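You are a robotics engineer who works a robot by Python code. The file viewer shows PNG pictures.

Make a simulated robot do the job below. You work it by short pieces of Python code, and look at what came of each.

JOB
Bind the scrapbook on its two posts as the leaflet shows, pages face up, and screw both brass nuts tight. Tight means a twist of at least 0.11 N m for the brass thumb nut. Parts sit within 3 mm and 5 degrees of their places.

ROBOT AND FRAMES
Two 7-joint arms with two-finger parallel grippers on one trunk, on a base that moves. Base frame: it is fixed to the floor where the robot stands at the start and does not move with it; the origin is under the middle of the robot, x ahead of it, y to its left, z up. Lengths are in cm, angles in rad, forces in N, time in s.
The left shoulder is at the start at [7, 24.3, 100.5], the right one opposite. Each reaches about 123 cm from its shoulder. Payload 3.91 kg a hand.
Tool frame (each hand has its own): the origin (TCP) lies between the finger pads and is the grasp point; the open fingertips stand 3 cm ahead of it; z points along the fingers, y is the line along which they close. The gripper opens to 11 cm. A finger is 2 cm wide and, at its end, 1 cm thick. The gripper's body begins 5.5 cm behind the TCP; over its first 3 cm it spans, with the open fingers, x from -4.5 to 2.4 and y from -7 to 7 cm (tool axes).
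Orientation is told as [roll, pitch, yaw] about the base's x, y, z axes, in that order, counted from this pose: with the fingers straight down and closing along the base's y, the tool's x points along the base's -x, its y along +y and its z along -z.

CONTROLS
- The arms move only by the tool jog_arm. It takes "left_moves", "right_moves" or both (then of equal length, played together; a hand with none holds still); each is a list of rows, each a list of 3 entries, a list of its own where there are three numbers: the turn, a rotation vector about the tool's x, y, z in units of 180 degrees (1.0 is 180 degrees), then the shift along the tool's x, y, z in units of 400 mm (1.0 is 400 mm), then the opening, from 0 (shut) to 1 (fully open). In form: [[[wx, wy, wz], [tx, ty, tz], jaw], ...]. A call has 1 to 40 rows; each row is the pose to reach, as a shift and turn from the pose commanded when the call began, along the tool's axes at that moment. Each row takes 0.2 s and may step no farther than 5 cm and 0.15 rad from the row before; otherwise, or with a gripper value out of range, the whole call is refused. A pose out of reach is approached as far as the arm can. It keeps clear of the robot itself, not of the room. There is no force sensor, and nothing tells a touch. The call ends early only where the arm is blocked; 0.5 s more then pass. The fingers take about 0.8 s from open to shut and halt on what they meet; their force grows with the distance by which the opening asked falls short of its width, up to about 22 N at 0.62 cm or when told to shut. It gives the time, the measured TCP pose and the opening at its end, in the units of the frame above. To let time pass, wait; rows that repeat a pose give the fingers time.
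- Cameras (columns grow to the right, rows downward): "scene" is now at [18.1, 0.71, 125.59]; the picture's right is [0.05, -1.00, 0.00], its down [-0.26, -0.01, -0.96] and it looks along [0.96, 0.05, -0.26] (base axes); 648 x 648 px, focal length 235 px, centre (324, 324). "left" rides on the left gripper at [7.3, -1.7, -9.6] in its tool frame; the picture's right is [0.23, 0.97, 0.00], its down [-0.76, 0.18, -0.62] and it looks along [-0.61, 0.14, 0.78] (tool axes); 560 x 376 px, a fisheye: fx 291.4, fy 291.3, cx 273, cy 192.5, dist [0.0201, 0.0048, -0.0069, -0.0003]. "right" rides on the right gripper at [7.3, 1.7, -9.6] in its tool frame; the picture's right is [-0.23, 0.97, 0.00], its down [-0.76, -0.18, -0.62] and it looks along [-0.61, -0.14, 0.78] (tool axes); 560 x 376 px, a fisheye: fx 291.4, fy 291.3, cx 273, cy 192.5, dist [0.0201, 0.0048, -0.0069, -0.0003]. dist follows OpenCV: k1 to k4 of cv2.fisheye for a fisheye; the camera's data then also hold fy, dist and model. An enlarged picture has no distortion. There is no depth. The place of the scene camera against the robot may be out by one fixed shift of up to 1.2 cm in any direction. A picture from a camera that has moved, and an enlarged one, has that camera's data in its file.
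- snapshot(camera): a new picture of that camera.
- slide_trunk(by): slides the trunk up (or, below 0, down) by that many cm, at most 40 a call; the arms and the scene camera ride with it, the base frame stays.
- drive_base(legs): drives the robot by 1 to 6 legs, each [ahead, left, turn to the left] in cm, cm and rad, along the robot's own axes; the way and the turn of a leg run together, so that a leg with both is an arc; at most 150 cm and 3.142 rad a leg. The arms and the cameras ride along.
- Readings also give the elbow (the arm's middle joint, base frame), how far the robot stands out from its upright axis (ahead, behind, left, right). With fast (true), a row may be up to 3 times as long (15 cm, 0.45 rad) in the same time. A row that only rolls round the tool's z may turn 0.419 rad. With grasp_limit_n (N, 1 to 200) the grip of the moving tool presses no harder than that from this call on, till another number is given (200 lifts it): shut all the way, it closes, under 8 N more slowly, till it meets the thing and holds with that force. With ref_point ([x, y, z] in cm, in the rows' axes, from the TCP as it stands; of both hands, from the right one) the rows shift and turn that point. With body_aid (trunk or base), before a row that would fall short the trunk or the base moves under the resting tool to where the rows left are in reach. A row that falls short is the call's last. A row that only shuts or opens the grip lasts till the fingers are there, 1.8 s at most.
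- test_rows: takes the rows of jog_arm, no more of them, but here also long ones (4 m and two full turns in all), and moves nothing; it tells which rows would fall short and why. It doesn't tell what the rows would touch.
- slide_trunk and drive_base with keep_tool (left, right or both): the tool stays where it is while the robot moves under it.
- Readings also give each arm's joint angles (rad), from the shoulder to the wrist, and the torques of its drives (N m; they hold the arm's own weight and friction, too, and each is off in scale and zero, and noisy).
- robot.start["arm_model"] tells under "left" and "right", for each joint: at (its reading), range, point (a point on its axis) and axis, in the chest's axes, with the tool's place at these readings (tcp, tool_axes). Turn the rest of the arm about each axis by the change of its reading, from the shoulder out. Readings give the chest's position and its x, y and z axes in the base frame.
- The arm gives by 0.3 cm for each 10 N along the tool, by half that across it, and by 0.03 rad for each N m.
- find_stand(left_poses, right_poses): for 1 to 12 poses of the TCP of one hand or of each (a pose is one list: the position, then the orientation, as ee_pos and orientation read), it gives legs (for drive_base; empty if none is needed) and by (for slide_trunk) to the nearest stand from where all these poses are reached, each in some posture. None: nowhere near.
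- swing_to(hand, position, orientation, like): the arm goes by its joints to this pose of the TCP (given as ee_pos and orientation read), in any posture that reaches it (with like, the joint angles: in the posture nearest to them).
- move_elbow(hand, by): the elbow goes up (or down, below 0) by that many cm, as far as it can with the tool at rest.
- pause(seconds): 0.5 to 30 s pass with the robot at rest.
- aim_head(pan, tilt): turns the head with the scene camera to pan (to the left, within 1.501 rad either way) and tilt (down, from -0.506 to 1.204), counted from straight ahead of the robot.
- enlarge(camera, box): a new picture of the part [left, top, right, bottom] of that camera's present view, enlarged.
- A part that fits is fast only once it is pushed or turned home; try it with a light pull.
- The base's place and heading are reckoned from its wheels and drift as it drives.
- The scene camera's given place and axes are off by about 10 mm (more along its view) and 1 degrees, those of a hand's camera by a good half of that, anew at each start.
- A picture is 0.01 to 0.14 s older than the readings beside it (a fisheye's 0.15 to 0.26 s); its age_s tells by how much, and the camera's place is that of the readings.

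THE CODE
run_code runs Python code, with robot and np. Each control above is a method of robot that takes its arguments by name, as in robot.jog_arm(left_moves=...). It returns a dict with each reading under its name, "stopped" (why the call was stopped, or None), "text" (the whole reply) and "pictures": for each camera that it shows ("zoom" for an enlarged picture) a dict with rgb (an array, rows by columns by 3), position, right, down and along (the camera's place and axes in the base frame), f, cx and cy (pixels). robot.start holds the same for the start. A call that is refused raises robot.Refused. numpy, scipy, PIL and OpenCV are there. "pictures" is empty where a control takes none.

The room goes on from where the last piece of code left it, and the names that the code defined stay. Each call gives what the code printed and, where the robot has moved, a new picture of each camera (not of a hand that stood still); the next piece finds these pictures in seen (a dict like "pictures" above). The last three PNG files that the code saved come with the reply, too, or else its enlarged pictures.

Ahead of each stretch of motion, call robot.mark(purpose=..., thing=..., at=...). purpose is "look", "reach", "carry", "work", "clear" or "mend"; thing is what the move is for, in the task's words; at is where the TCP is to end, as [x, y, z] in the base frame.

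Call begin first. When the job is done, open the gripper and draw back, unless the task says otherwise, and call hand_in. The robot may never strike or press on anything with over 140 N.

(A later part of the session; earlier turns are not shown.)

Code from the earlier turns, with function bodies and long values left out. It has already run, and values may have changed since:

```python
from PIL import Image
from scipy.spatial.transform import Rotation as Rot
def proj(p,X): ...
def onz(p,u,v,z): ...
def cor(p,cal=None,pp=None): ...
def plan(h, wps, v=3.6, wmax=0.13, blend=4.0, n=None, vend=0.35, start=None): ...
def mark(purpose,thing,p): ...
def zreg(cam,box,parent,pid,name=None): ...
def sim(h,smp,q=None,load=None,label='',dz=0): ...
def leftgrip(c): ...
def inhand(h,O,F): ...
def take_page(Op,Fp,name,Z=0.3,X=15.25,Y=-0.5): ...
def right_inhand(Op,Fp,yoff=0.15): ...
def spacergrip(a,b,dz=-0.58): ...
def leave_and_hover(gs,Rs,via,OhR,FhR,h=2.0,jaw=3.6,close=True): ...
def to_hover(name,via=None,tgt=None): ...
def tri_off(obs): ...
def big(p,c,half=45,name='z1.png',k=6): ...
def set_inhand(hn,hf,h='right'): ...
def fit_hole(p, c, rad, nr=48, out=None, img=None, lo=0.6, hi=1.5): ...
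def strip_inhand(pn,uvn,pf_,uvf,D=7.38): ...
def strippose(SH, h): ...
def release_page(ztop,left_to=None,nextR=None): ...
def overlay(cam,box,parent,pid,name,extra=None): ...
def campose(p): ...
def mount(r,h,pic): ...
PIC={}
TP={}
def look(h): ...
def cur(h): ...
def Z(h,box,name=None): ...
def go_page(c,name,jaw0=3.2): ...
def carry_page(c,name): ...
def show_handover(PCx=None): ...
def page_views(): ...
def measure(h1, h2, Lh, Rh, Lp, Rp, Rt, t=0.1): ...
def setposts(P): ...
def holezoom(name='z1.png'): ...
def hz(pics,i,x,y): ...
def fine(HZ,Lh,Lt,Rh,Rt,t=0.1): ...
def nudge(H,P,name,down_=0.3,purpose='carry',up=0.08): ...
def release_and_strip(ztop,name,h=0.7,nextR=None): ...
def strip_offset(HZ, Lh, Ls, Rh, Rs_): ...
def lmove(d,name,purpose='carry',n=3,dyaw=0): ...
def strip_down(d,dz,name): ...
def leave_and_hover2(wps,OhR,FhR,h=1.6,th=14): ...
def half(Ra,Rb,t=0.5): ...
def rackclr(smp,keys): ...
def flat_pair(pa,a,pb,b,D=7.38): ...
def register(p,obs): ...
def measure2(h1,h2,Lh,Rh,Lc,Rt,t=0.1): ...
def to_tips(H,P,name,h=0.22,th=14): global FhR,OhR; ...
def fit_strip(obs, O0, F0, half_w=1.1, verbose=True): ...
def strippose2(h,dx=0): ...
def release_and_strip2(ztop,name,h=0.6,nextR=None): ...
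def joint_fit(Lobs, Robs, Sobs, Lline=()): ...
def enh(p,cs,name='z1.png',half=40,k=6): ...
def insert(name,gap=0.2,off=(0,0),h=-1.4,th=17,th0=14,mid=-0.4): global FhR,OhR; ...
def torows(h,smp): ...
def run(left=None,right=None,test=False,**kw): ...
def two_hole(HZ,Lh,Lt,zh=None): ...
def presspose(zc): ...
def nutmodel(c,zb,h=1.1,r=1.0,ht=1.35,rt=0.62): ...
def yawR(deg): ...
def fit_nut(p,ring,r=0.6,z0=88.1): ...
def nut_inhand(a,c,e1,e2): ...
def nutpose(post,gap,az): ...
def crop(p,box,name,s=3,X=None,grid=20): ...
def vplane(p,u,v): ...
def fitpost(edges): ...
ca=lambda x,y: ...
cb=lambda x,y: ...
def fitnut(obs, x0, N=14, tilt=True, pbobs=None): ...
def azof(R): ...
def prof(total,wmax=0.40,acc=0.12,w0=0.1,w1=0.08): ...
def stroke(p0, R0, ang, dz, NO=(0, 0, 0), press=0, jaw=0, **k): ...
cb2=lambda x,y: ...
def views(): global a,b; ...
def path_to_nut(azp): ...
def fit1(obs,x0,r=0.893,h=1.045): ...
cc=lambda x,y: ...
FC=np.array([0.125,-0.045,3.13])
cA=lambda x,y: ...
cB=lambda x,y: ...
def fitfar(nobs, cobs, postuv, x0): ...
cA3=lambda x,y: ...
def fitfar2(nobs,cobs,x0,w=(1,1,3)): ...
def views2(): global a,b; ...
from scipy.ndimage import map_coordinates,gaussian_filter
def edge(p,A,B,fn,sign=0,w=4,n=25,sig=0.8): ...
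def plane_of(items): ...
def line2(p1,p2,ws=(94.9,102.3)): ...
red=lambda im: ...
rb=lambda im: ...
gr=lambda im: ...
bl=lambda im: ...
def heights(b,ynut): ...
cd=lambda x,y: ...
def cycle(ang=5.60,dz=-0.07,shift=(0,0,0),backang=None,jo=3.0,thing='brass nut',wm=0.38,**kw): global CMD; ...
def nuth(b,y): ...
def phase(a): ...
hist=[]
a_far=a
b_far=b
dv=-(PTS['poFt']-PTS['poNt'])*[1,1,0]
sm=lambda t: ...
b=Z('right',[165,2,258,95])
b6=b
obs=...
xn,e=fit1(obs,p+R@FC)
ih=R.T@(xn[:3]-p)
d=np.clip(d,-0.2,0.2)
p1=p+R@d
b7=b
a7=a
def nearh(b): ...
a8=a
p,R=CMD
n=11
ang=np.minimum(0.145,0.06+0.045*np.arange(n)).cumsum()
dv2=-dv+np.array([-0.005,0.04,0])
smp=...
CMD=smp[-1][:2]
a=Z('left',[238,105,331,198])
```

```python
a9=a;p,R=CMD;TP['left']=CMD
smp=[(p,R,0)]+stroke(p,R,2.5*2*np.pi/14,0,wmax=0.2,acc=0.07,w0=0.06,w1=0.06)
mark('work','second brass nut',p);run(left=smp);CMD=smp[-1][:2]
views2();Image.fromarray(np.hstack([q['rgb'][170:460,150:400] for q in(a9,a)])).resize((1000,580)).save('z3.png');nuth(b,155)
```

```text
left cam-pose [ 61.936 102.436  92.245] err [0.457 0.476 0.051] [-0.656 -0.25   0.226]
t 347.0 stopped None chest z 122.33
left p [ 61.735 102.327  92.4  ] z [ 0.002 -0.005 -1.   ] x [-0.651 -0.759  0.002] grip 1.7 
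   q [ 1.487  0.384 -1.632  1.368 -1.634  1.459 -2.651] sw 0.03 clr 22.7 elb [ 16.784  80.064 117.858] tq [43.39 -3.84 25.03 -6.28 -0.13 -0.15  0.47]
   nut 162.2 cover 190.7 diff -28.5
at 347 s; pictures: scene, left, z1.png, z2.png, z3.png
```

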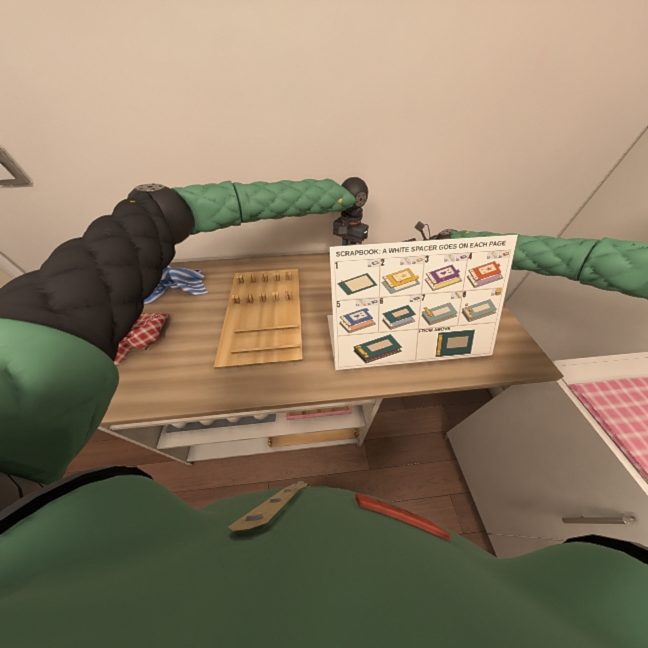

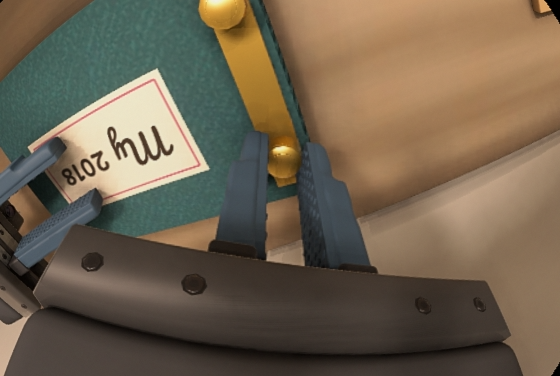

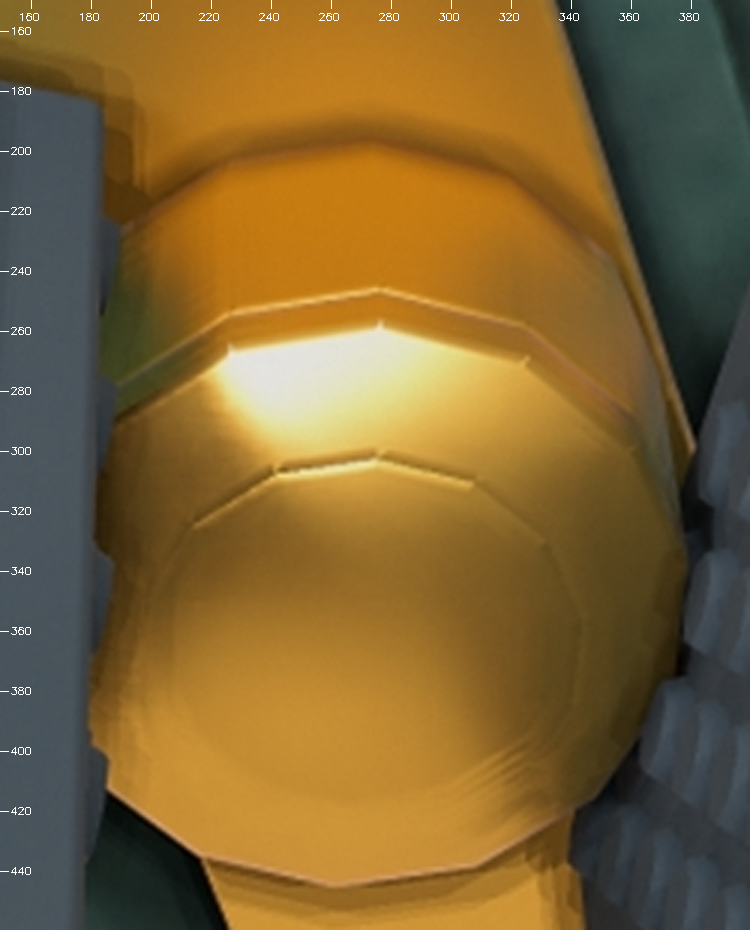

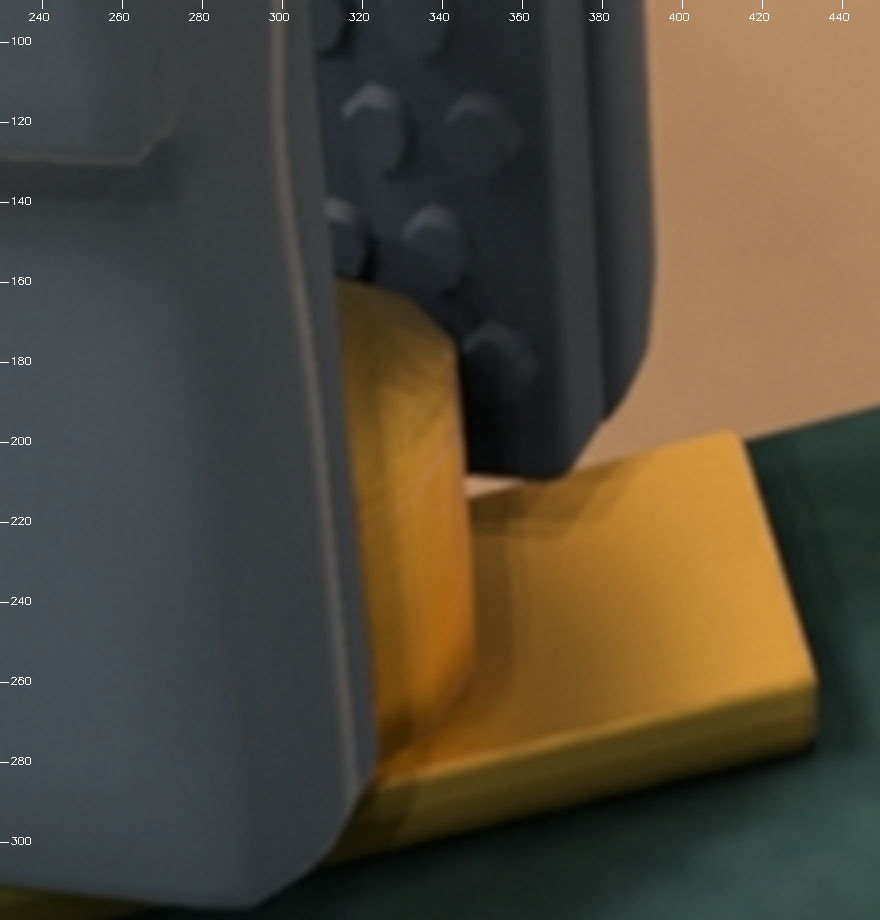

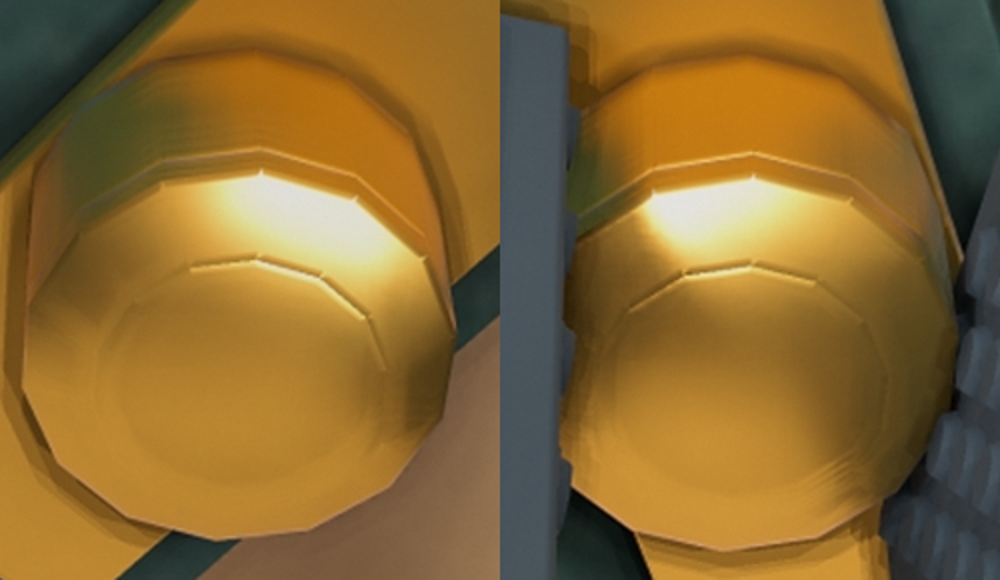

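```python
a10=a;p,R=CMD;TP['left']=CMD
smp=stroke(p,R,0.5*2*np.pi/14,0,wmax=0.1,acc=0.05,w0=0.06,w1=0.05)
mark('work','second brass nut',p);run(left=smp);CMD=smp[-1][:2]
views2();Image.fromarray(np.hstack([q['rgb'][170:460,150:400] for q in(a10,a)])).resize((1000,580)).save('z3.png')
```

```text
left cam-pose [ 62.018 102.314  92.303] err [0.539 0.354 0.109] [-0.547 -0.243 -0.037]
t 348.0 stopped None chest z 122.34
left p [ 61.704 102.3    92.42 ] z [ 0.    -0.002 -1.   ] x [-0.805 -0.594  0.001] grip 1.72 
   q [ 1.489  0.386 -1.634  1.372 -1.634  1.456 -2.876] sw 0.03 clr 22.7 elb [ 16.681  80.056 117.969] tq [42.38 -3.81 23.53 -6.53 -0.07  0.3   0.42]
at 348 s; pictures: scene, left, z1.png, z2.png, z3.png
```

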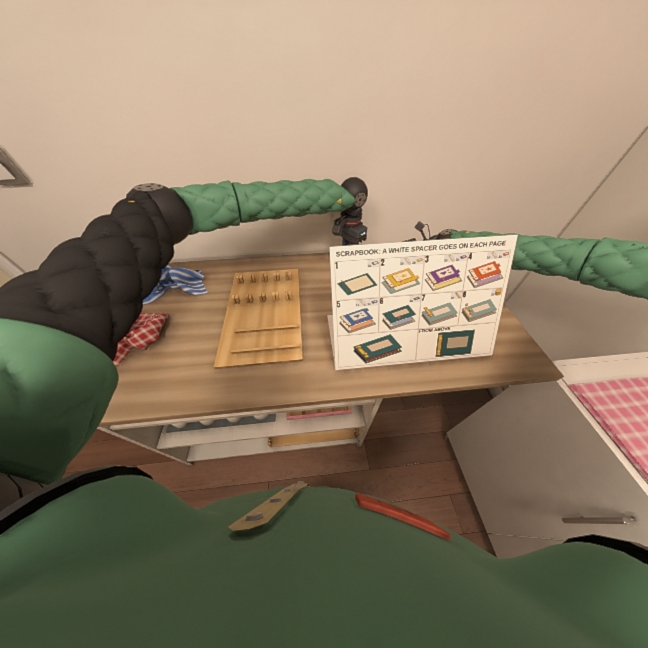

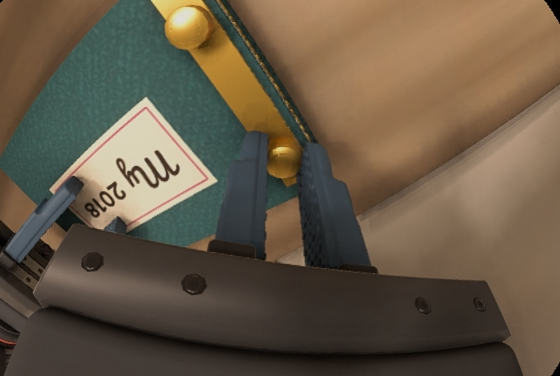

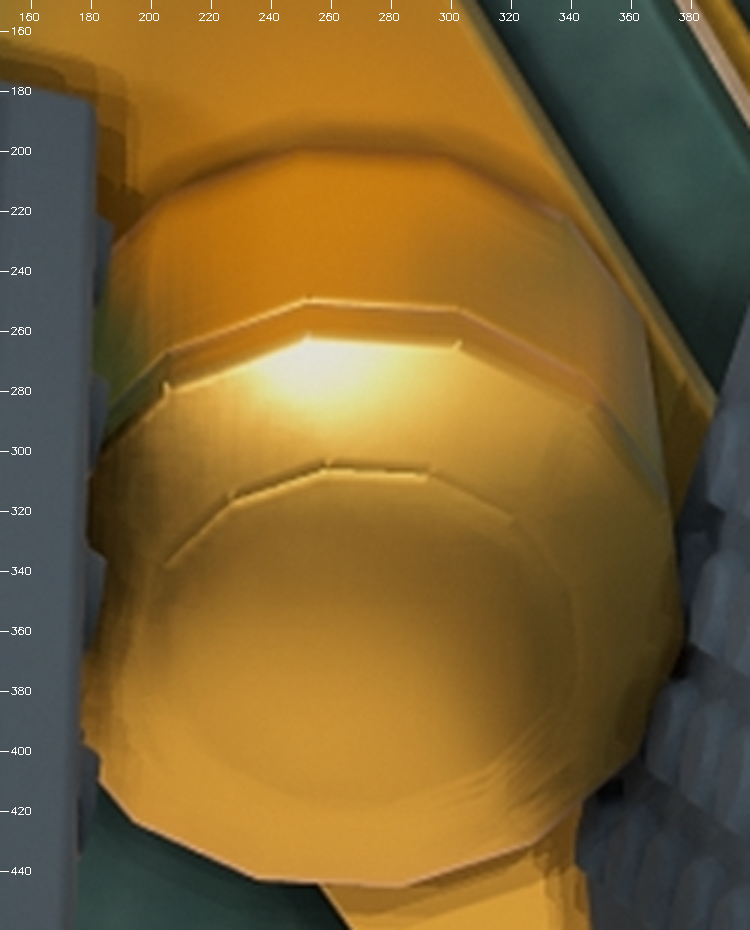

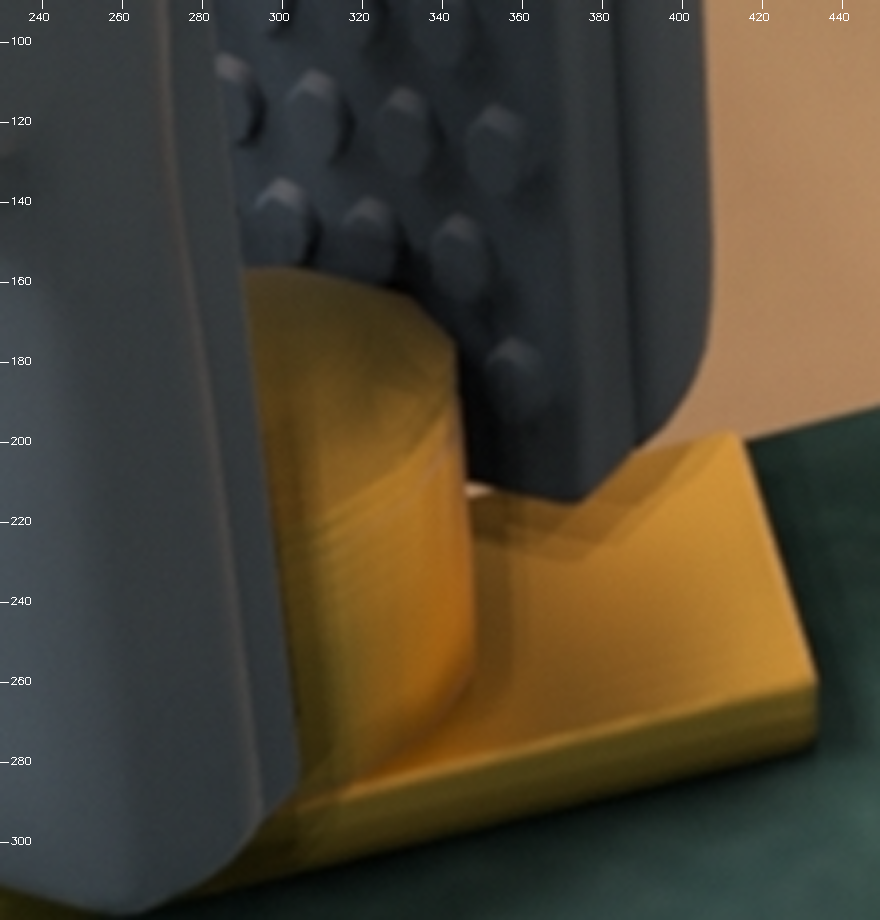

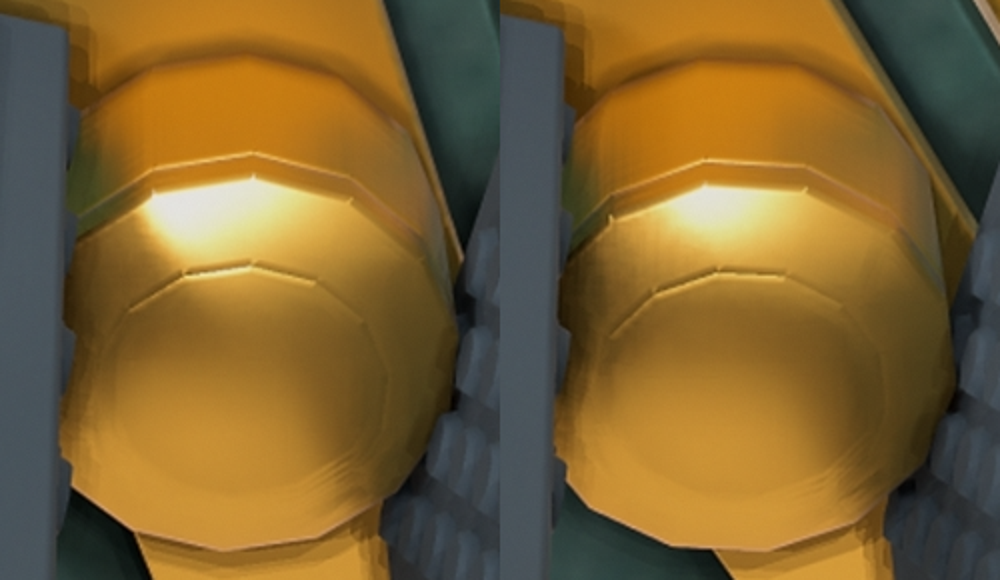

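```python
a11=a;b11=b;p,R=CMD;TP['left']=CMD
mark('clear','second brass nut',p);run(left=[(p,R,4.0)])
views2();a12=a;Image.fromarray(np.hstack([q['rgb'][170:460,150:400] for q in(a11,a)])).resize((1000,580)).save('z3.png')
```

```text
left cam-pose [ 61.974 102.331  92.293] err [0.496 0.37  0.099] [-0.579 -0.165 -0.056]
t 348.9 stopped None chest z 122.33
left p [ 61.695 102.356  92.39 ] z [-0.001 -0.002 -1.   ] x [-0.805 -0.593  0.002] grip 4.01 
   q [ 1.489  0.386 -1.634  1.37  -1.634  1.457 -2.878] sw 0.03 clr 22.7 elb [ 16.651  80.056 117.959] tq [43.58 -4.04 24.96 -6.75  0.08 -0.43  0.18]
at 349 s; pictures: scene, left, z1.png, z2.png, z3.png
```

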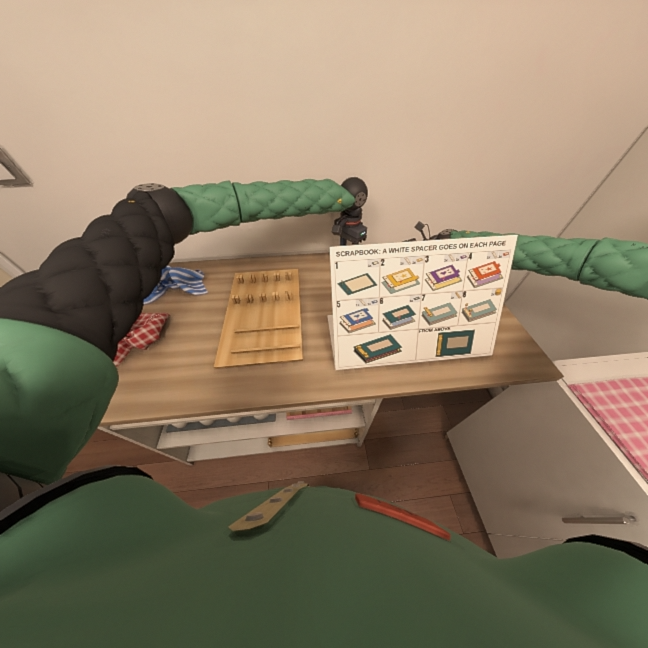

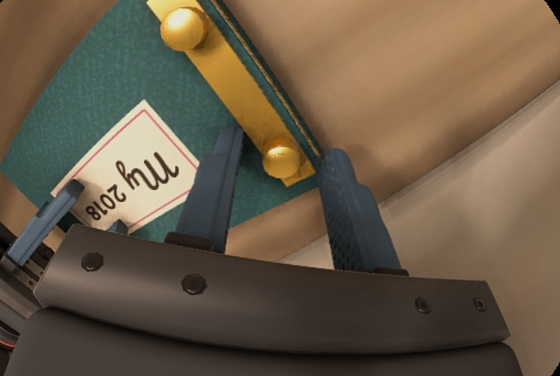

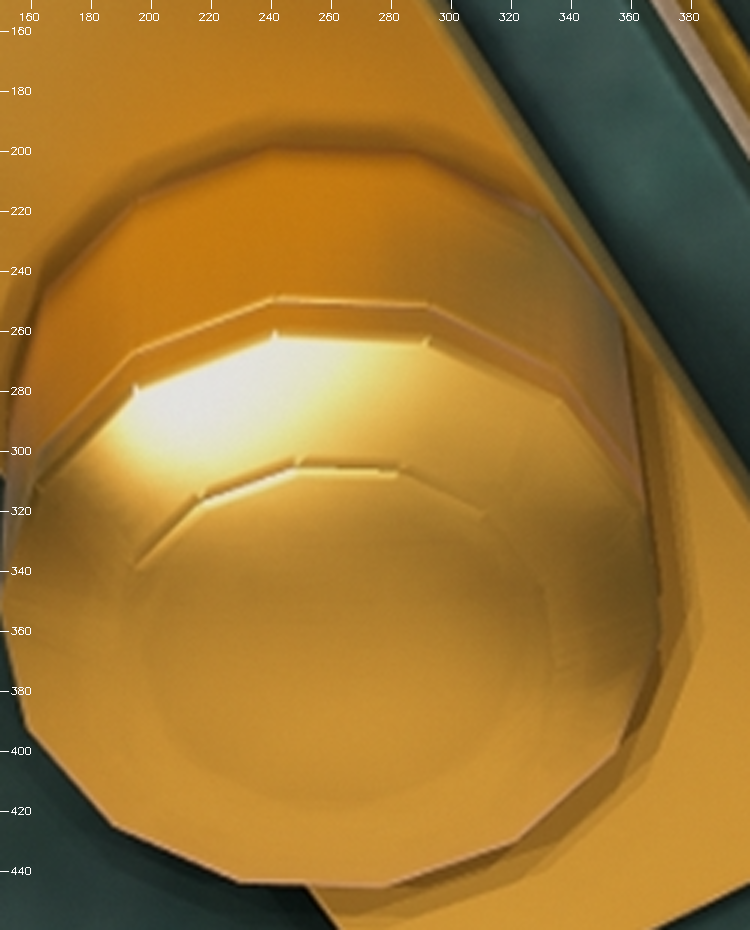

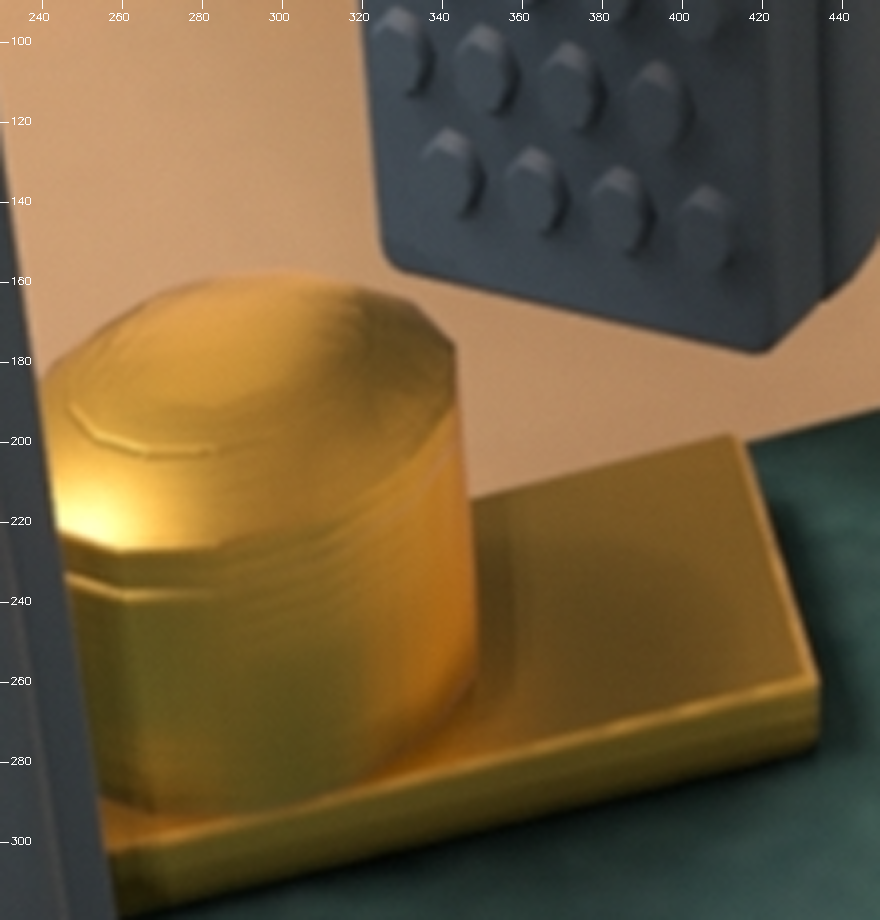

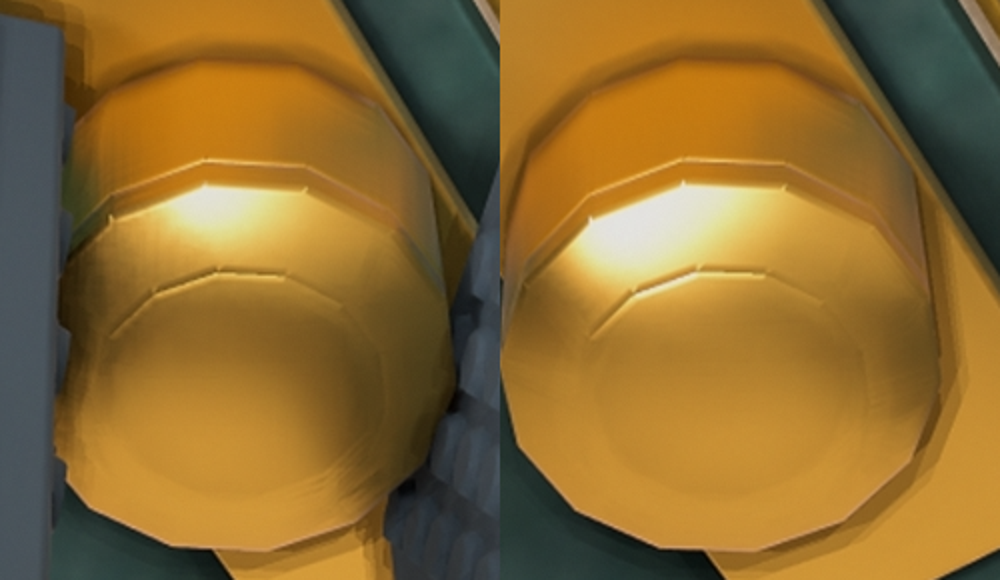

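```python
aN=Z('left',[138,0,231,93]);crop(aN,(130,20,440,330),'z1.png',3);Z('right',[170,0,345,95],'z2.png')
```

```text
at 349 s; pictures: z1.png, z2.png
```

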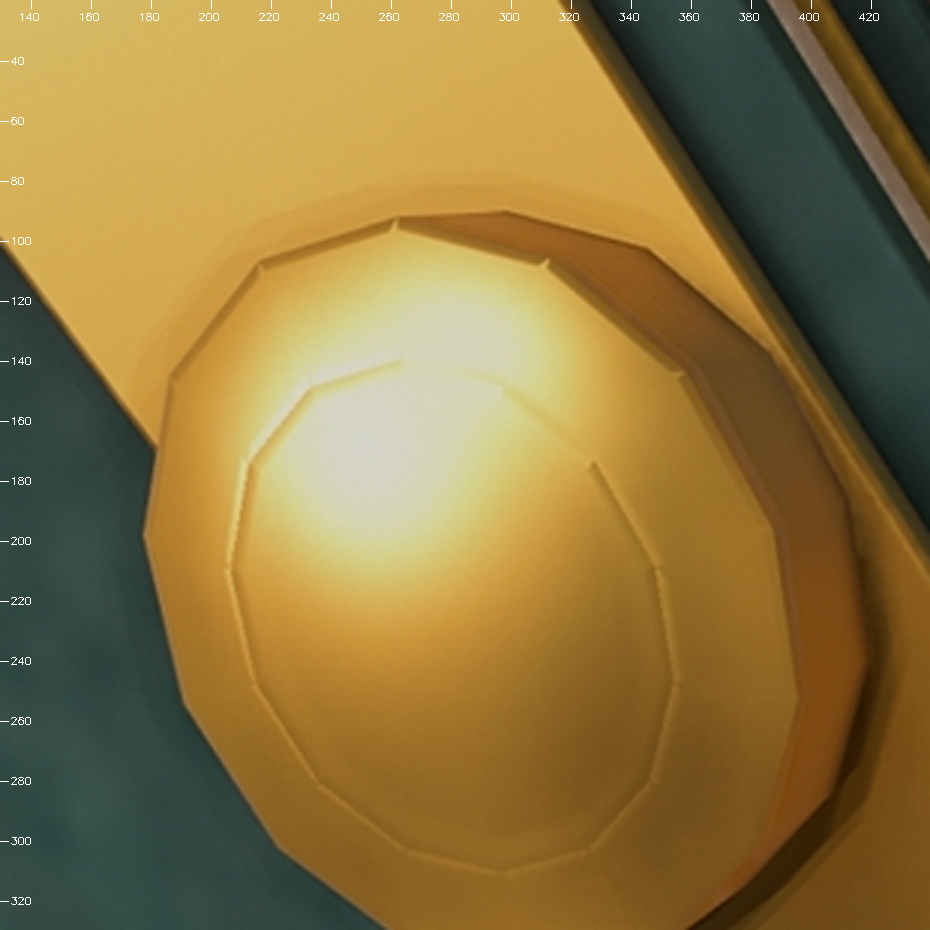

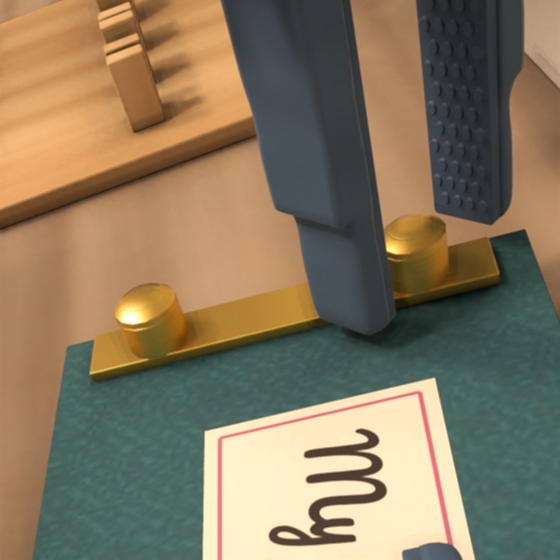

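```python
ce=lambda x,y:(130+x/3-.5,20+y/3-.5)
def ph(pic,r0,r1,cv,x0):
    x,e=fit1([(pic,0,*cv(*q)) for q in r0]+[(pic,1,*cv(*q)) for q in r1],x0);return np.round(x[:3],2),round(np.degrees(x[3])%(360/14),1),round(e,1)
print('near now',ph(aN,[(505,211),(648,247),(770,352),(848,498),(866,660)],[(262,265),(396,222),(547,261),(682,373),(773,527),(798,697),(172,381),(144,535),(184,703),(278,848)],ce,[60.8,94.9,89.1]))
print('near after tightening',ph(a8,[(325,143),(470,163),(582,235)],[(190,373),(335,331),(484,351),(108,807),(228,870),(374,889),(510,855)],ca,[60.8,94.9,89.1]))
print('near before last stroke',ph(a7,[(310,148),(456,159),(575,228)],[(176,382),(319,333),(470,349),(122,815),(243,877),(385,890),(522,848)],ca,[60.8,94.9,89.1]))
print('far after first tightening',ph(a_far,[(235,158),(385,141),(522,181)],[(241,347),(392,327),(538,367),(193,853),(330,887),(470,869)],ca,[61.9,102.3,89.1]))
print('far on return',ph(a9,[(235,152),(382,131),(516,174)],[(244,338),(392,319),(535,358),(637,447),(190,832),(325,871),(465,853),(585,790),(86,753)],ca,[61.9,102.3,89.1]))
print('far now',ph(a12,[(135,200),(268,146),(416,150),(540,213)],[(136,389),(275,335),(427,342),(113,825),(238,881),(385,886),(517,840),(616,748),(30,732)],ca,[61.9,102.3,89.1]))
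```

```text
near now (array([60.88, 94.86, 89.18]), np.float64(24.2), np.float64(0.7))
near after tightening (array([60.83, 94.92, 89.19]), np.float64(23.6), np.float64(0.8))
near before last stroke (array([60.89, 94.89, 89.32]), np.float64(0.4), np.float64(0.7))
far after first tightening (array([ 61.89, 102.32,  89.2 ]), np.float64(14.7), np.float64(0.6))
far on return (array([ 61.77, 102.41,  89.08]), np.float64(18.9), np.float64(0.7))
far now (array([ 61.95, 102.18,  89.17]), np.float64(8.5), np.float64(0.7))
at 349 s; pictures: none, as the robot has not moved
```

```python
def sil(b,xs=(300,306,312,318),y0=148,y1=168):
    im=gaussian_filter(b['rgb'].astype(float),0.7);out=[]
    for x in xs:
        ys=np.arange(y0,y1,0.05);v=sum(map_coordinates(im[...,0]-im[...,2],[ys,np.full_like(ys,x+k)],order=3) for k in(-1,0,1));out.append(ys[np.argmax(np.abs(np.gradient(v)))])
    cov=edge(b,(438,195),(468,187),red,w=7,n=8);cov=np.polyval(np.polyfit(cov[:,0],cov[:,1],1),450)
    bar=edge(b,(365,273),(420,260),gr,w=6,n=12,sign=-1);bar=np.polyval(np.polyfit(bar[:,0],bar[:,1],1),400)
    return np.round(np.array(out)-cov,1),round(bar-cov,1),round(cov,1)
for nm,q in(('stroke before',hist[-1][1]),('first tightening',b_far),('last twist',b11)): print(nm,sil(q))
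```

```text
stroke before (array([-34.2, -33.7, -33. , -31.6]), np.float64(77.7), np.float64(189.1))
first tightening (array([-34.2, -33.4, -32.8, -31.4]), np.float64(77.9), np.float64(190.3))
last twist (array([-34.5, -34.1, -32.1, -30.7]), np.float64(77.8), np.float64(190.7))
at 349 s; pictures: none, as the robot has not moved
```

```python
pl,Rl=cur('left');pr,Rr=cur('right')
L=plan('left',[(pl+[0,0,6],Rl,4.0),(np.array([45,97,104]),Rl,6.0)],v=3.2,blend=4)
Rm=plan('right',[(pr+[0.5,0,5],Rr,3.0),(pr+[9,-1.2,13],Rr,5.0)],v=2.6,blend=4,n=len(L))
sim('left',L);sim('right',Rm);r=run(left=L,right=Rm,test=True)
```

```text
left 11 [leaf,wall,shelf,rack,table] [17.111  0.703 73.411  3.307  3.998]   sw 0.01 lim 0.10 q [ 1.591  0.71  -1.586  1.703 -1.551  1.567 -2.879]
 right 11 [leaf,wall,shelf,rack,table] [ 4.977  7.894 11.759 31.548  3.455]   sw 0.19 lim 0.75 q [ 1.587  0.838 -1.817  1.405 -0.256  1.037 -1.626]
11 rows: every row is in reach
at 349 s; pictures: scene
```

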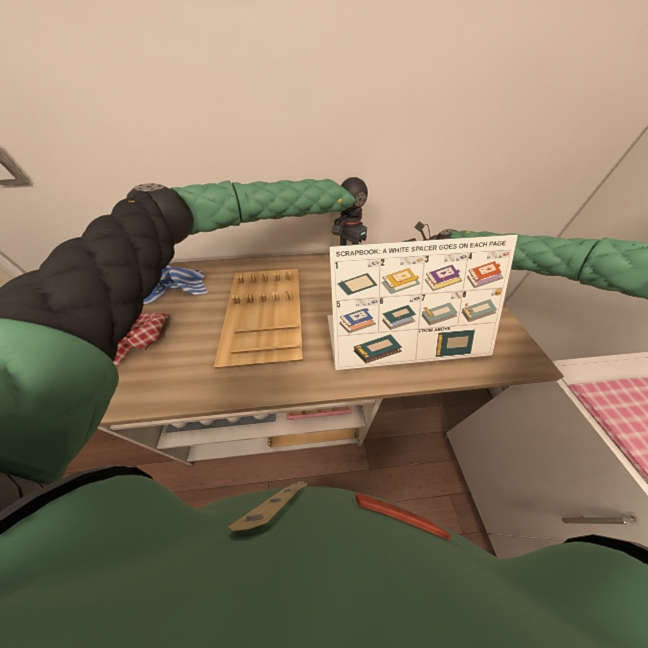

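```python
L=plan('left',[(pl+[-0.2,-0.5,6],Rl,4.0),(np.array([45,96,104]),Rl,6.0)],v=3.2,blend=4)
Rm=plan('right',[(pr+[0.5,0,5],Rr,3.0),(pr+[9,-0.6,13],Rr,5.0)],v=2.6,blend=4,n=len(L));sim('left',L);sim('right',Rm)
mark('clear','scrapbook',L[-1][0]);run(left=L,right=Rm)
for h in('left','right'):
    q=dict(PIC[h]);uv=proj(zreg(h,[0,0,560,376],PIC[h],PIC[h]['id']) if False else {**q,'position':campose(q)[0],'right':campose(q)[1][:,0],'down':campose(q)[1][:,1],'along':campose(q)[1][:,2]},[[61.4,98.6,88],[70,97,88.5]]);print(h,uv)
```

```text
left 11 [leaf,wall,shelf,rack,table] [16.15   0.795 73.317  3.307  3.994]   sw 0.01 lim 0.11 q [ 1.591  0.718 -1.586  1.729 -1.551  1.567 -2.86 ]
 right 11 [leaf,wall,shelf,rack,table] [ 4.977  7.894 11.965 31.548  3.452]   sw 0.19 lim 0.75 q [ 1.585  0.827 -1.815  1.387 -0.254  1.044 -1.627]
left cam-pose [ 45.054  95.91  104.   ] err [ 0.054 -0.09  -0.   ] [ 0.034 -0.037  0.125]
right cam-pose [ 84.014  96.539 103.674] err [-0.198 -0.01  -0.112] [-0.078 -0.377 -0.205]
t 351.6 stopped None chest z 122.91
left p [ 44.817  95.917 104.06 ] z [ 0.002 -0.004 -1.   ] x [-0.804 -0.594  0.001] grip 6.02 
   q [ 1.58   0.731 -1.564  1.758 -1.567  1.576 -2.841] sw -0.00 clr 25.4 elb [ -1.124  75.166 123.4  ] tq [35.4  -3.63 27.24 -8.06  0.12 -0.38  0.14]
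right p [ 84.128  96.673 103.68 ] z [-0.919  0.128 -0.373] x [-0.369  0.05   0.928] grip 4.99 
   q [ 1.58   0.843 -1.799  1.412 -0.278  1.031 -1.613] sw 0.18 clr 14.2 elb [115.282  46.528 122.339] tq [48.05  0.52 19.26 -1.93  0.64 -0.04 -0.44]
left [[180.218 192.573]
 [132.19  221.059]]
right [[274.288  99.952]
 [276.744 149.612]]
at 352 s; pictures: scene, right, left
```

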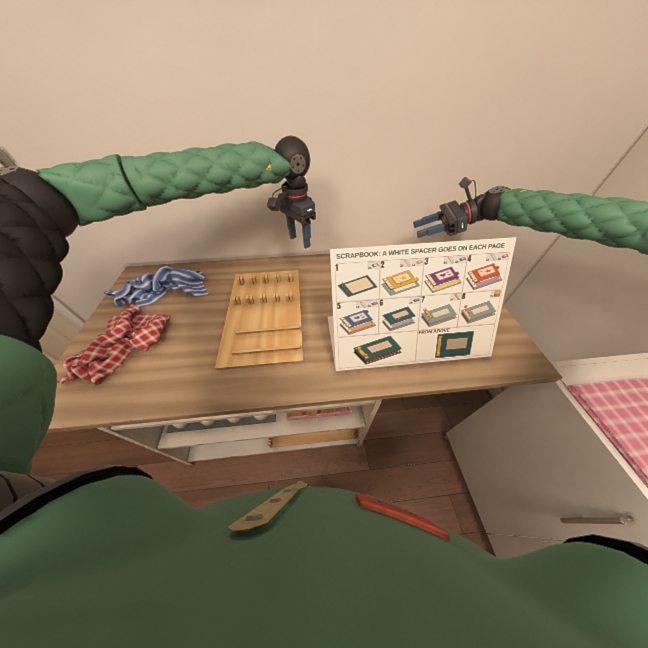

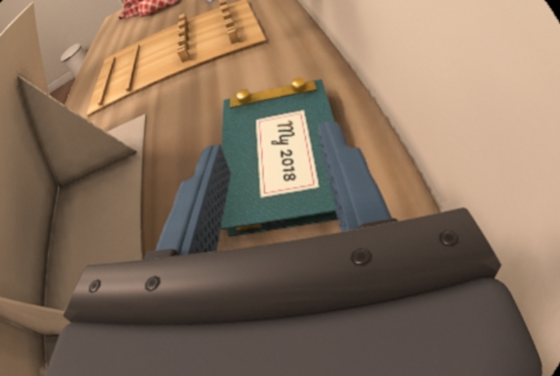

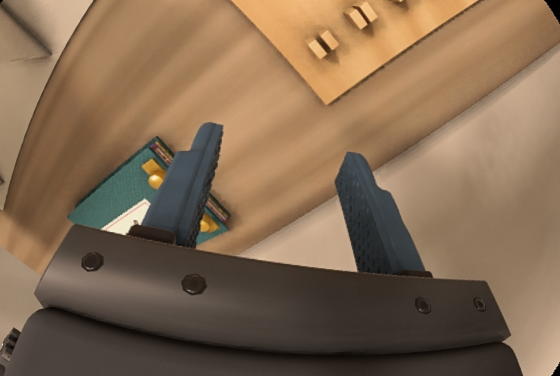

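```python
Z('right',[190,65,375,250],'z1.png');Z('left',[135,130,245,240],'z2.png');Z('scene',[328,232,522,375],'z3.png')
```

```text
at 352 s; pictures: z1.png, z2.png, z3.png
```

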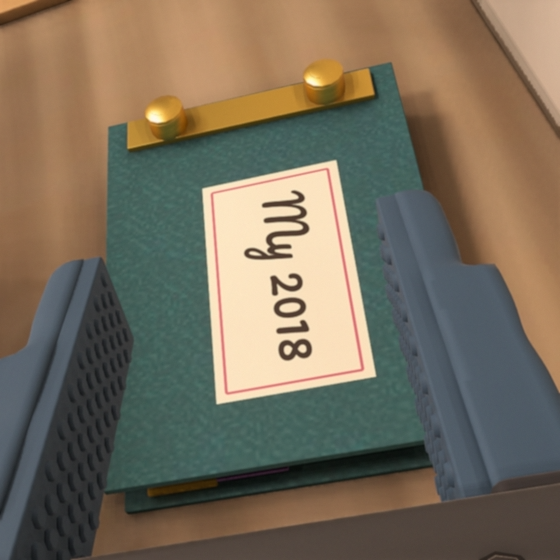

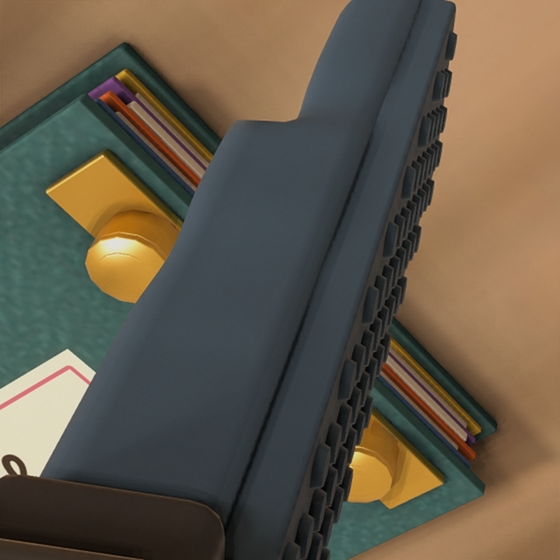

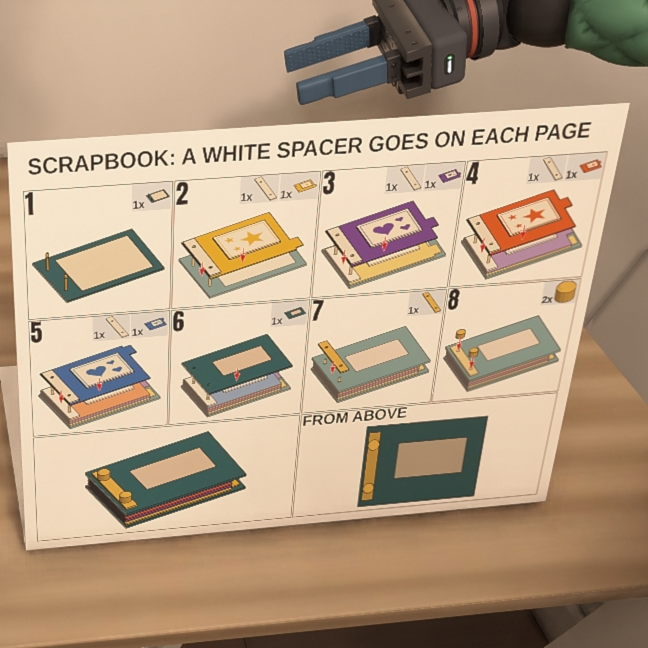

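```python
zr=Z('right',[190,65,375,250]);zl=Z('left',[135,130,245,240])
zt,zb=88.87,86.47
for nm,pic,c1,c2 in[('fore corner',zr,(107,489),(126,509)),('spine near',zl,(86,95),(125,43)),('spine far',zl,(484,489),(497,427))]:
    A=onz(cor(pic),*c1,zt);B=onz(cor(pic),*c2,zb);print(nm,A,B,'offset',np.round((A-B)[:2],2))
```

```text
fore corner [77.807 89.373 88.87 ] [77.659 89.272 86.47 ] offset [0.15 0.1 ]
spine near [58.877 91.911 88.87 ] [58.875 91.91  86.47 ] offset [0. 0.]
spine far [ 60.898 105.374  88.87 ] [ 60.861 105.418  86.47 ] offset [ 0.04 -0.04]
at 352 s; pictures: 731_zoom.png, 732_zoom.png
```

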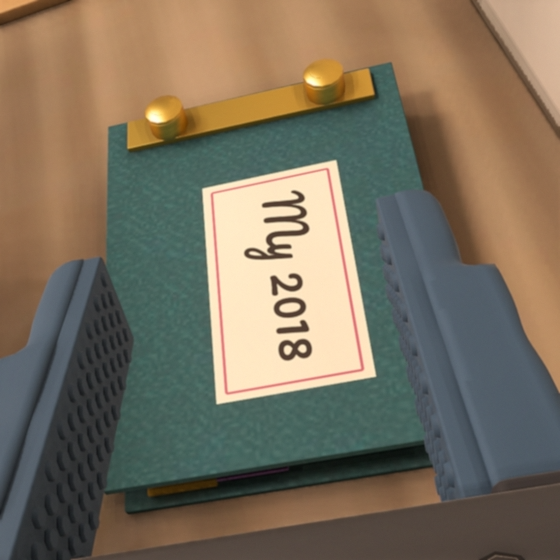

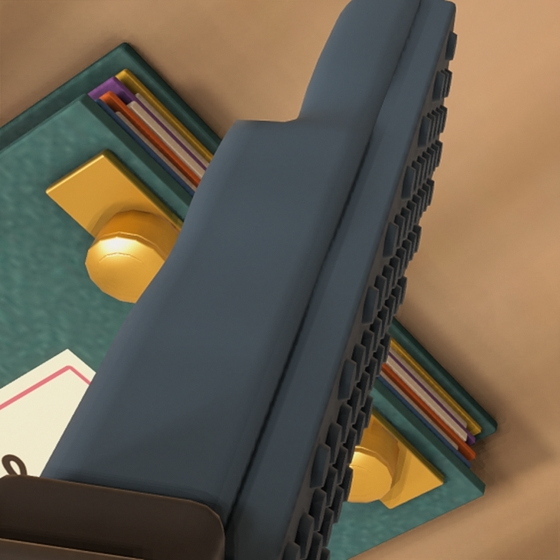

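Request:
hand_in()

```text
Handed in.
```

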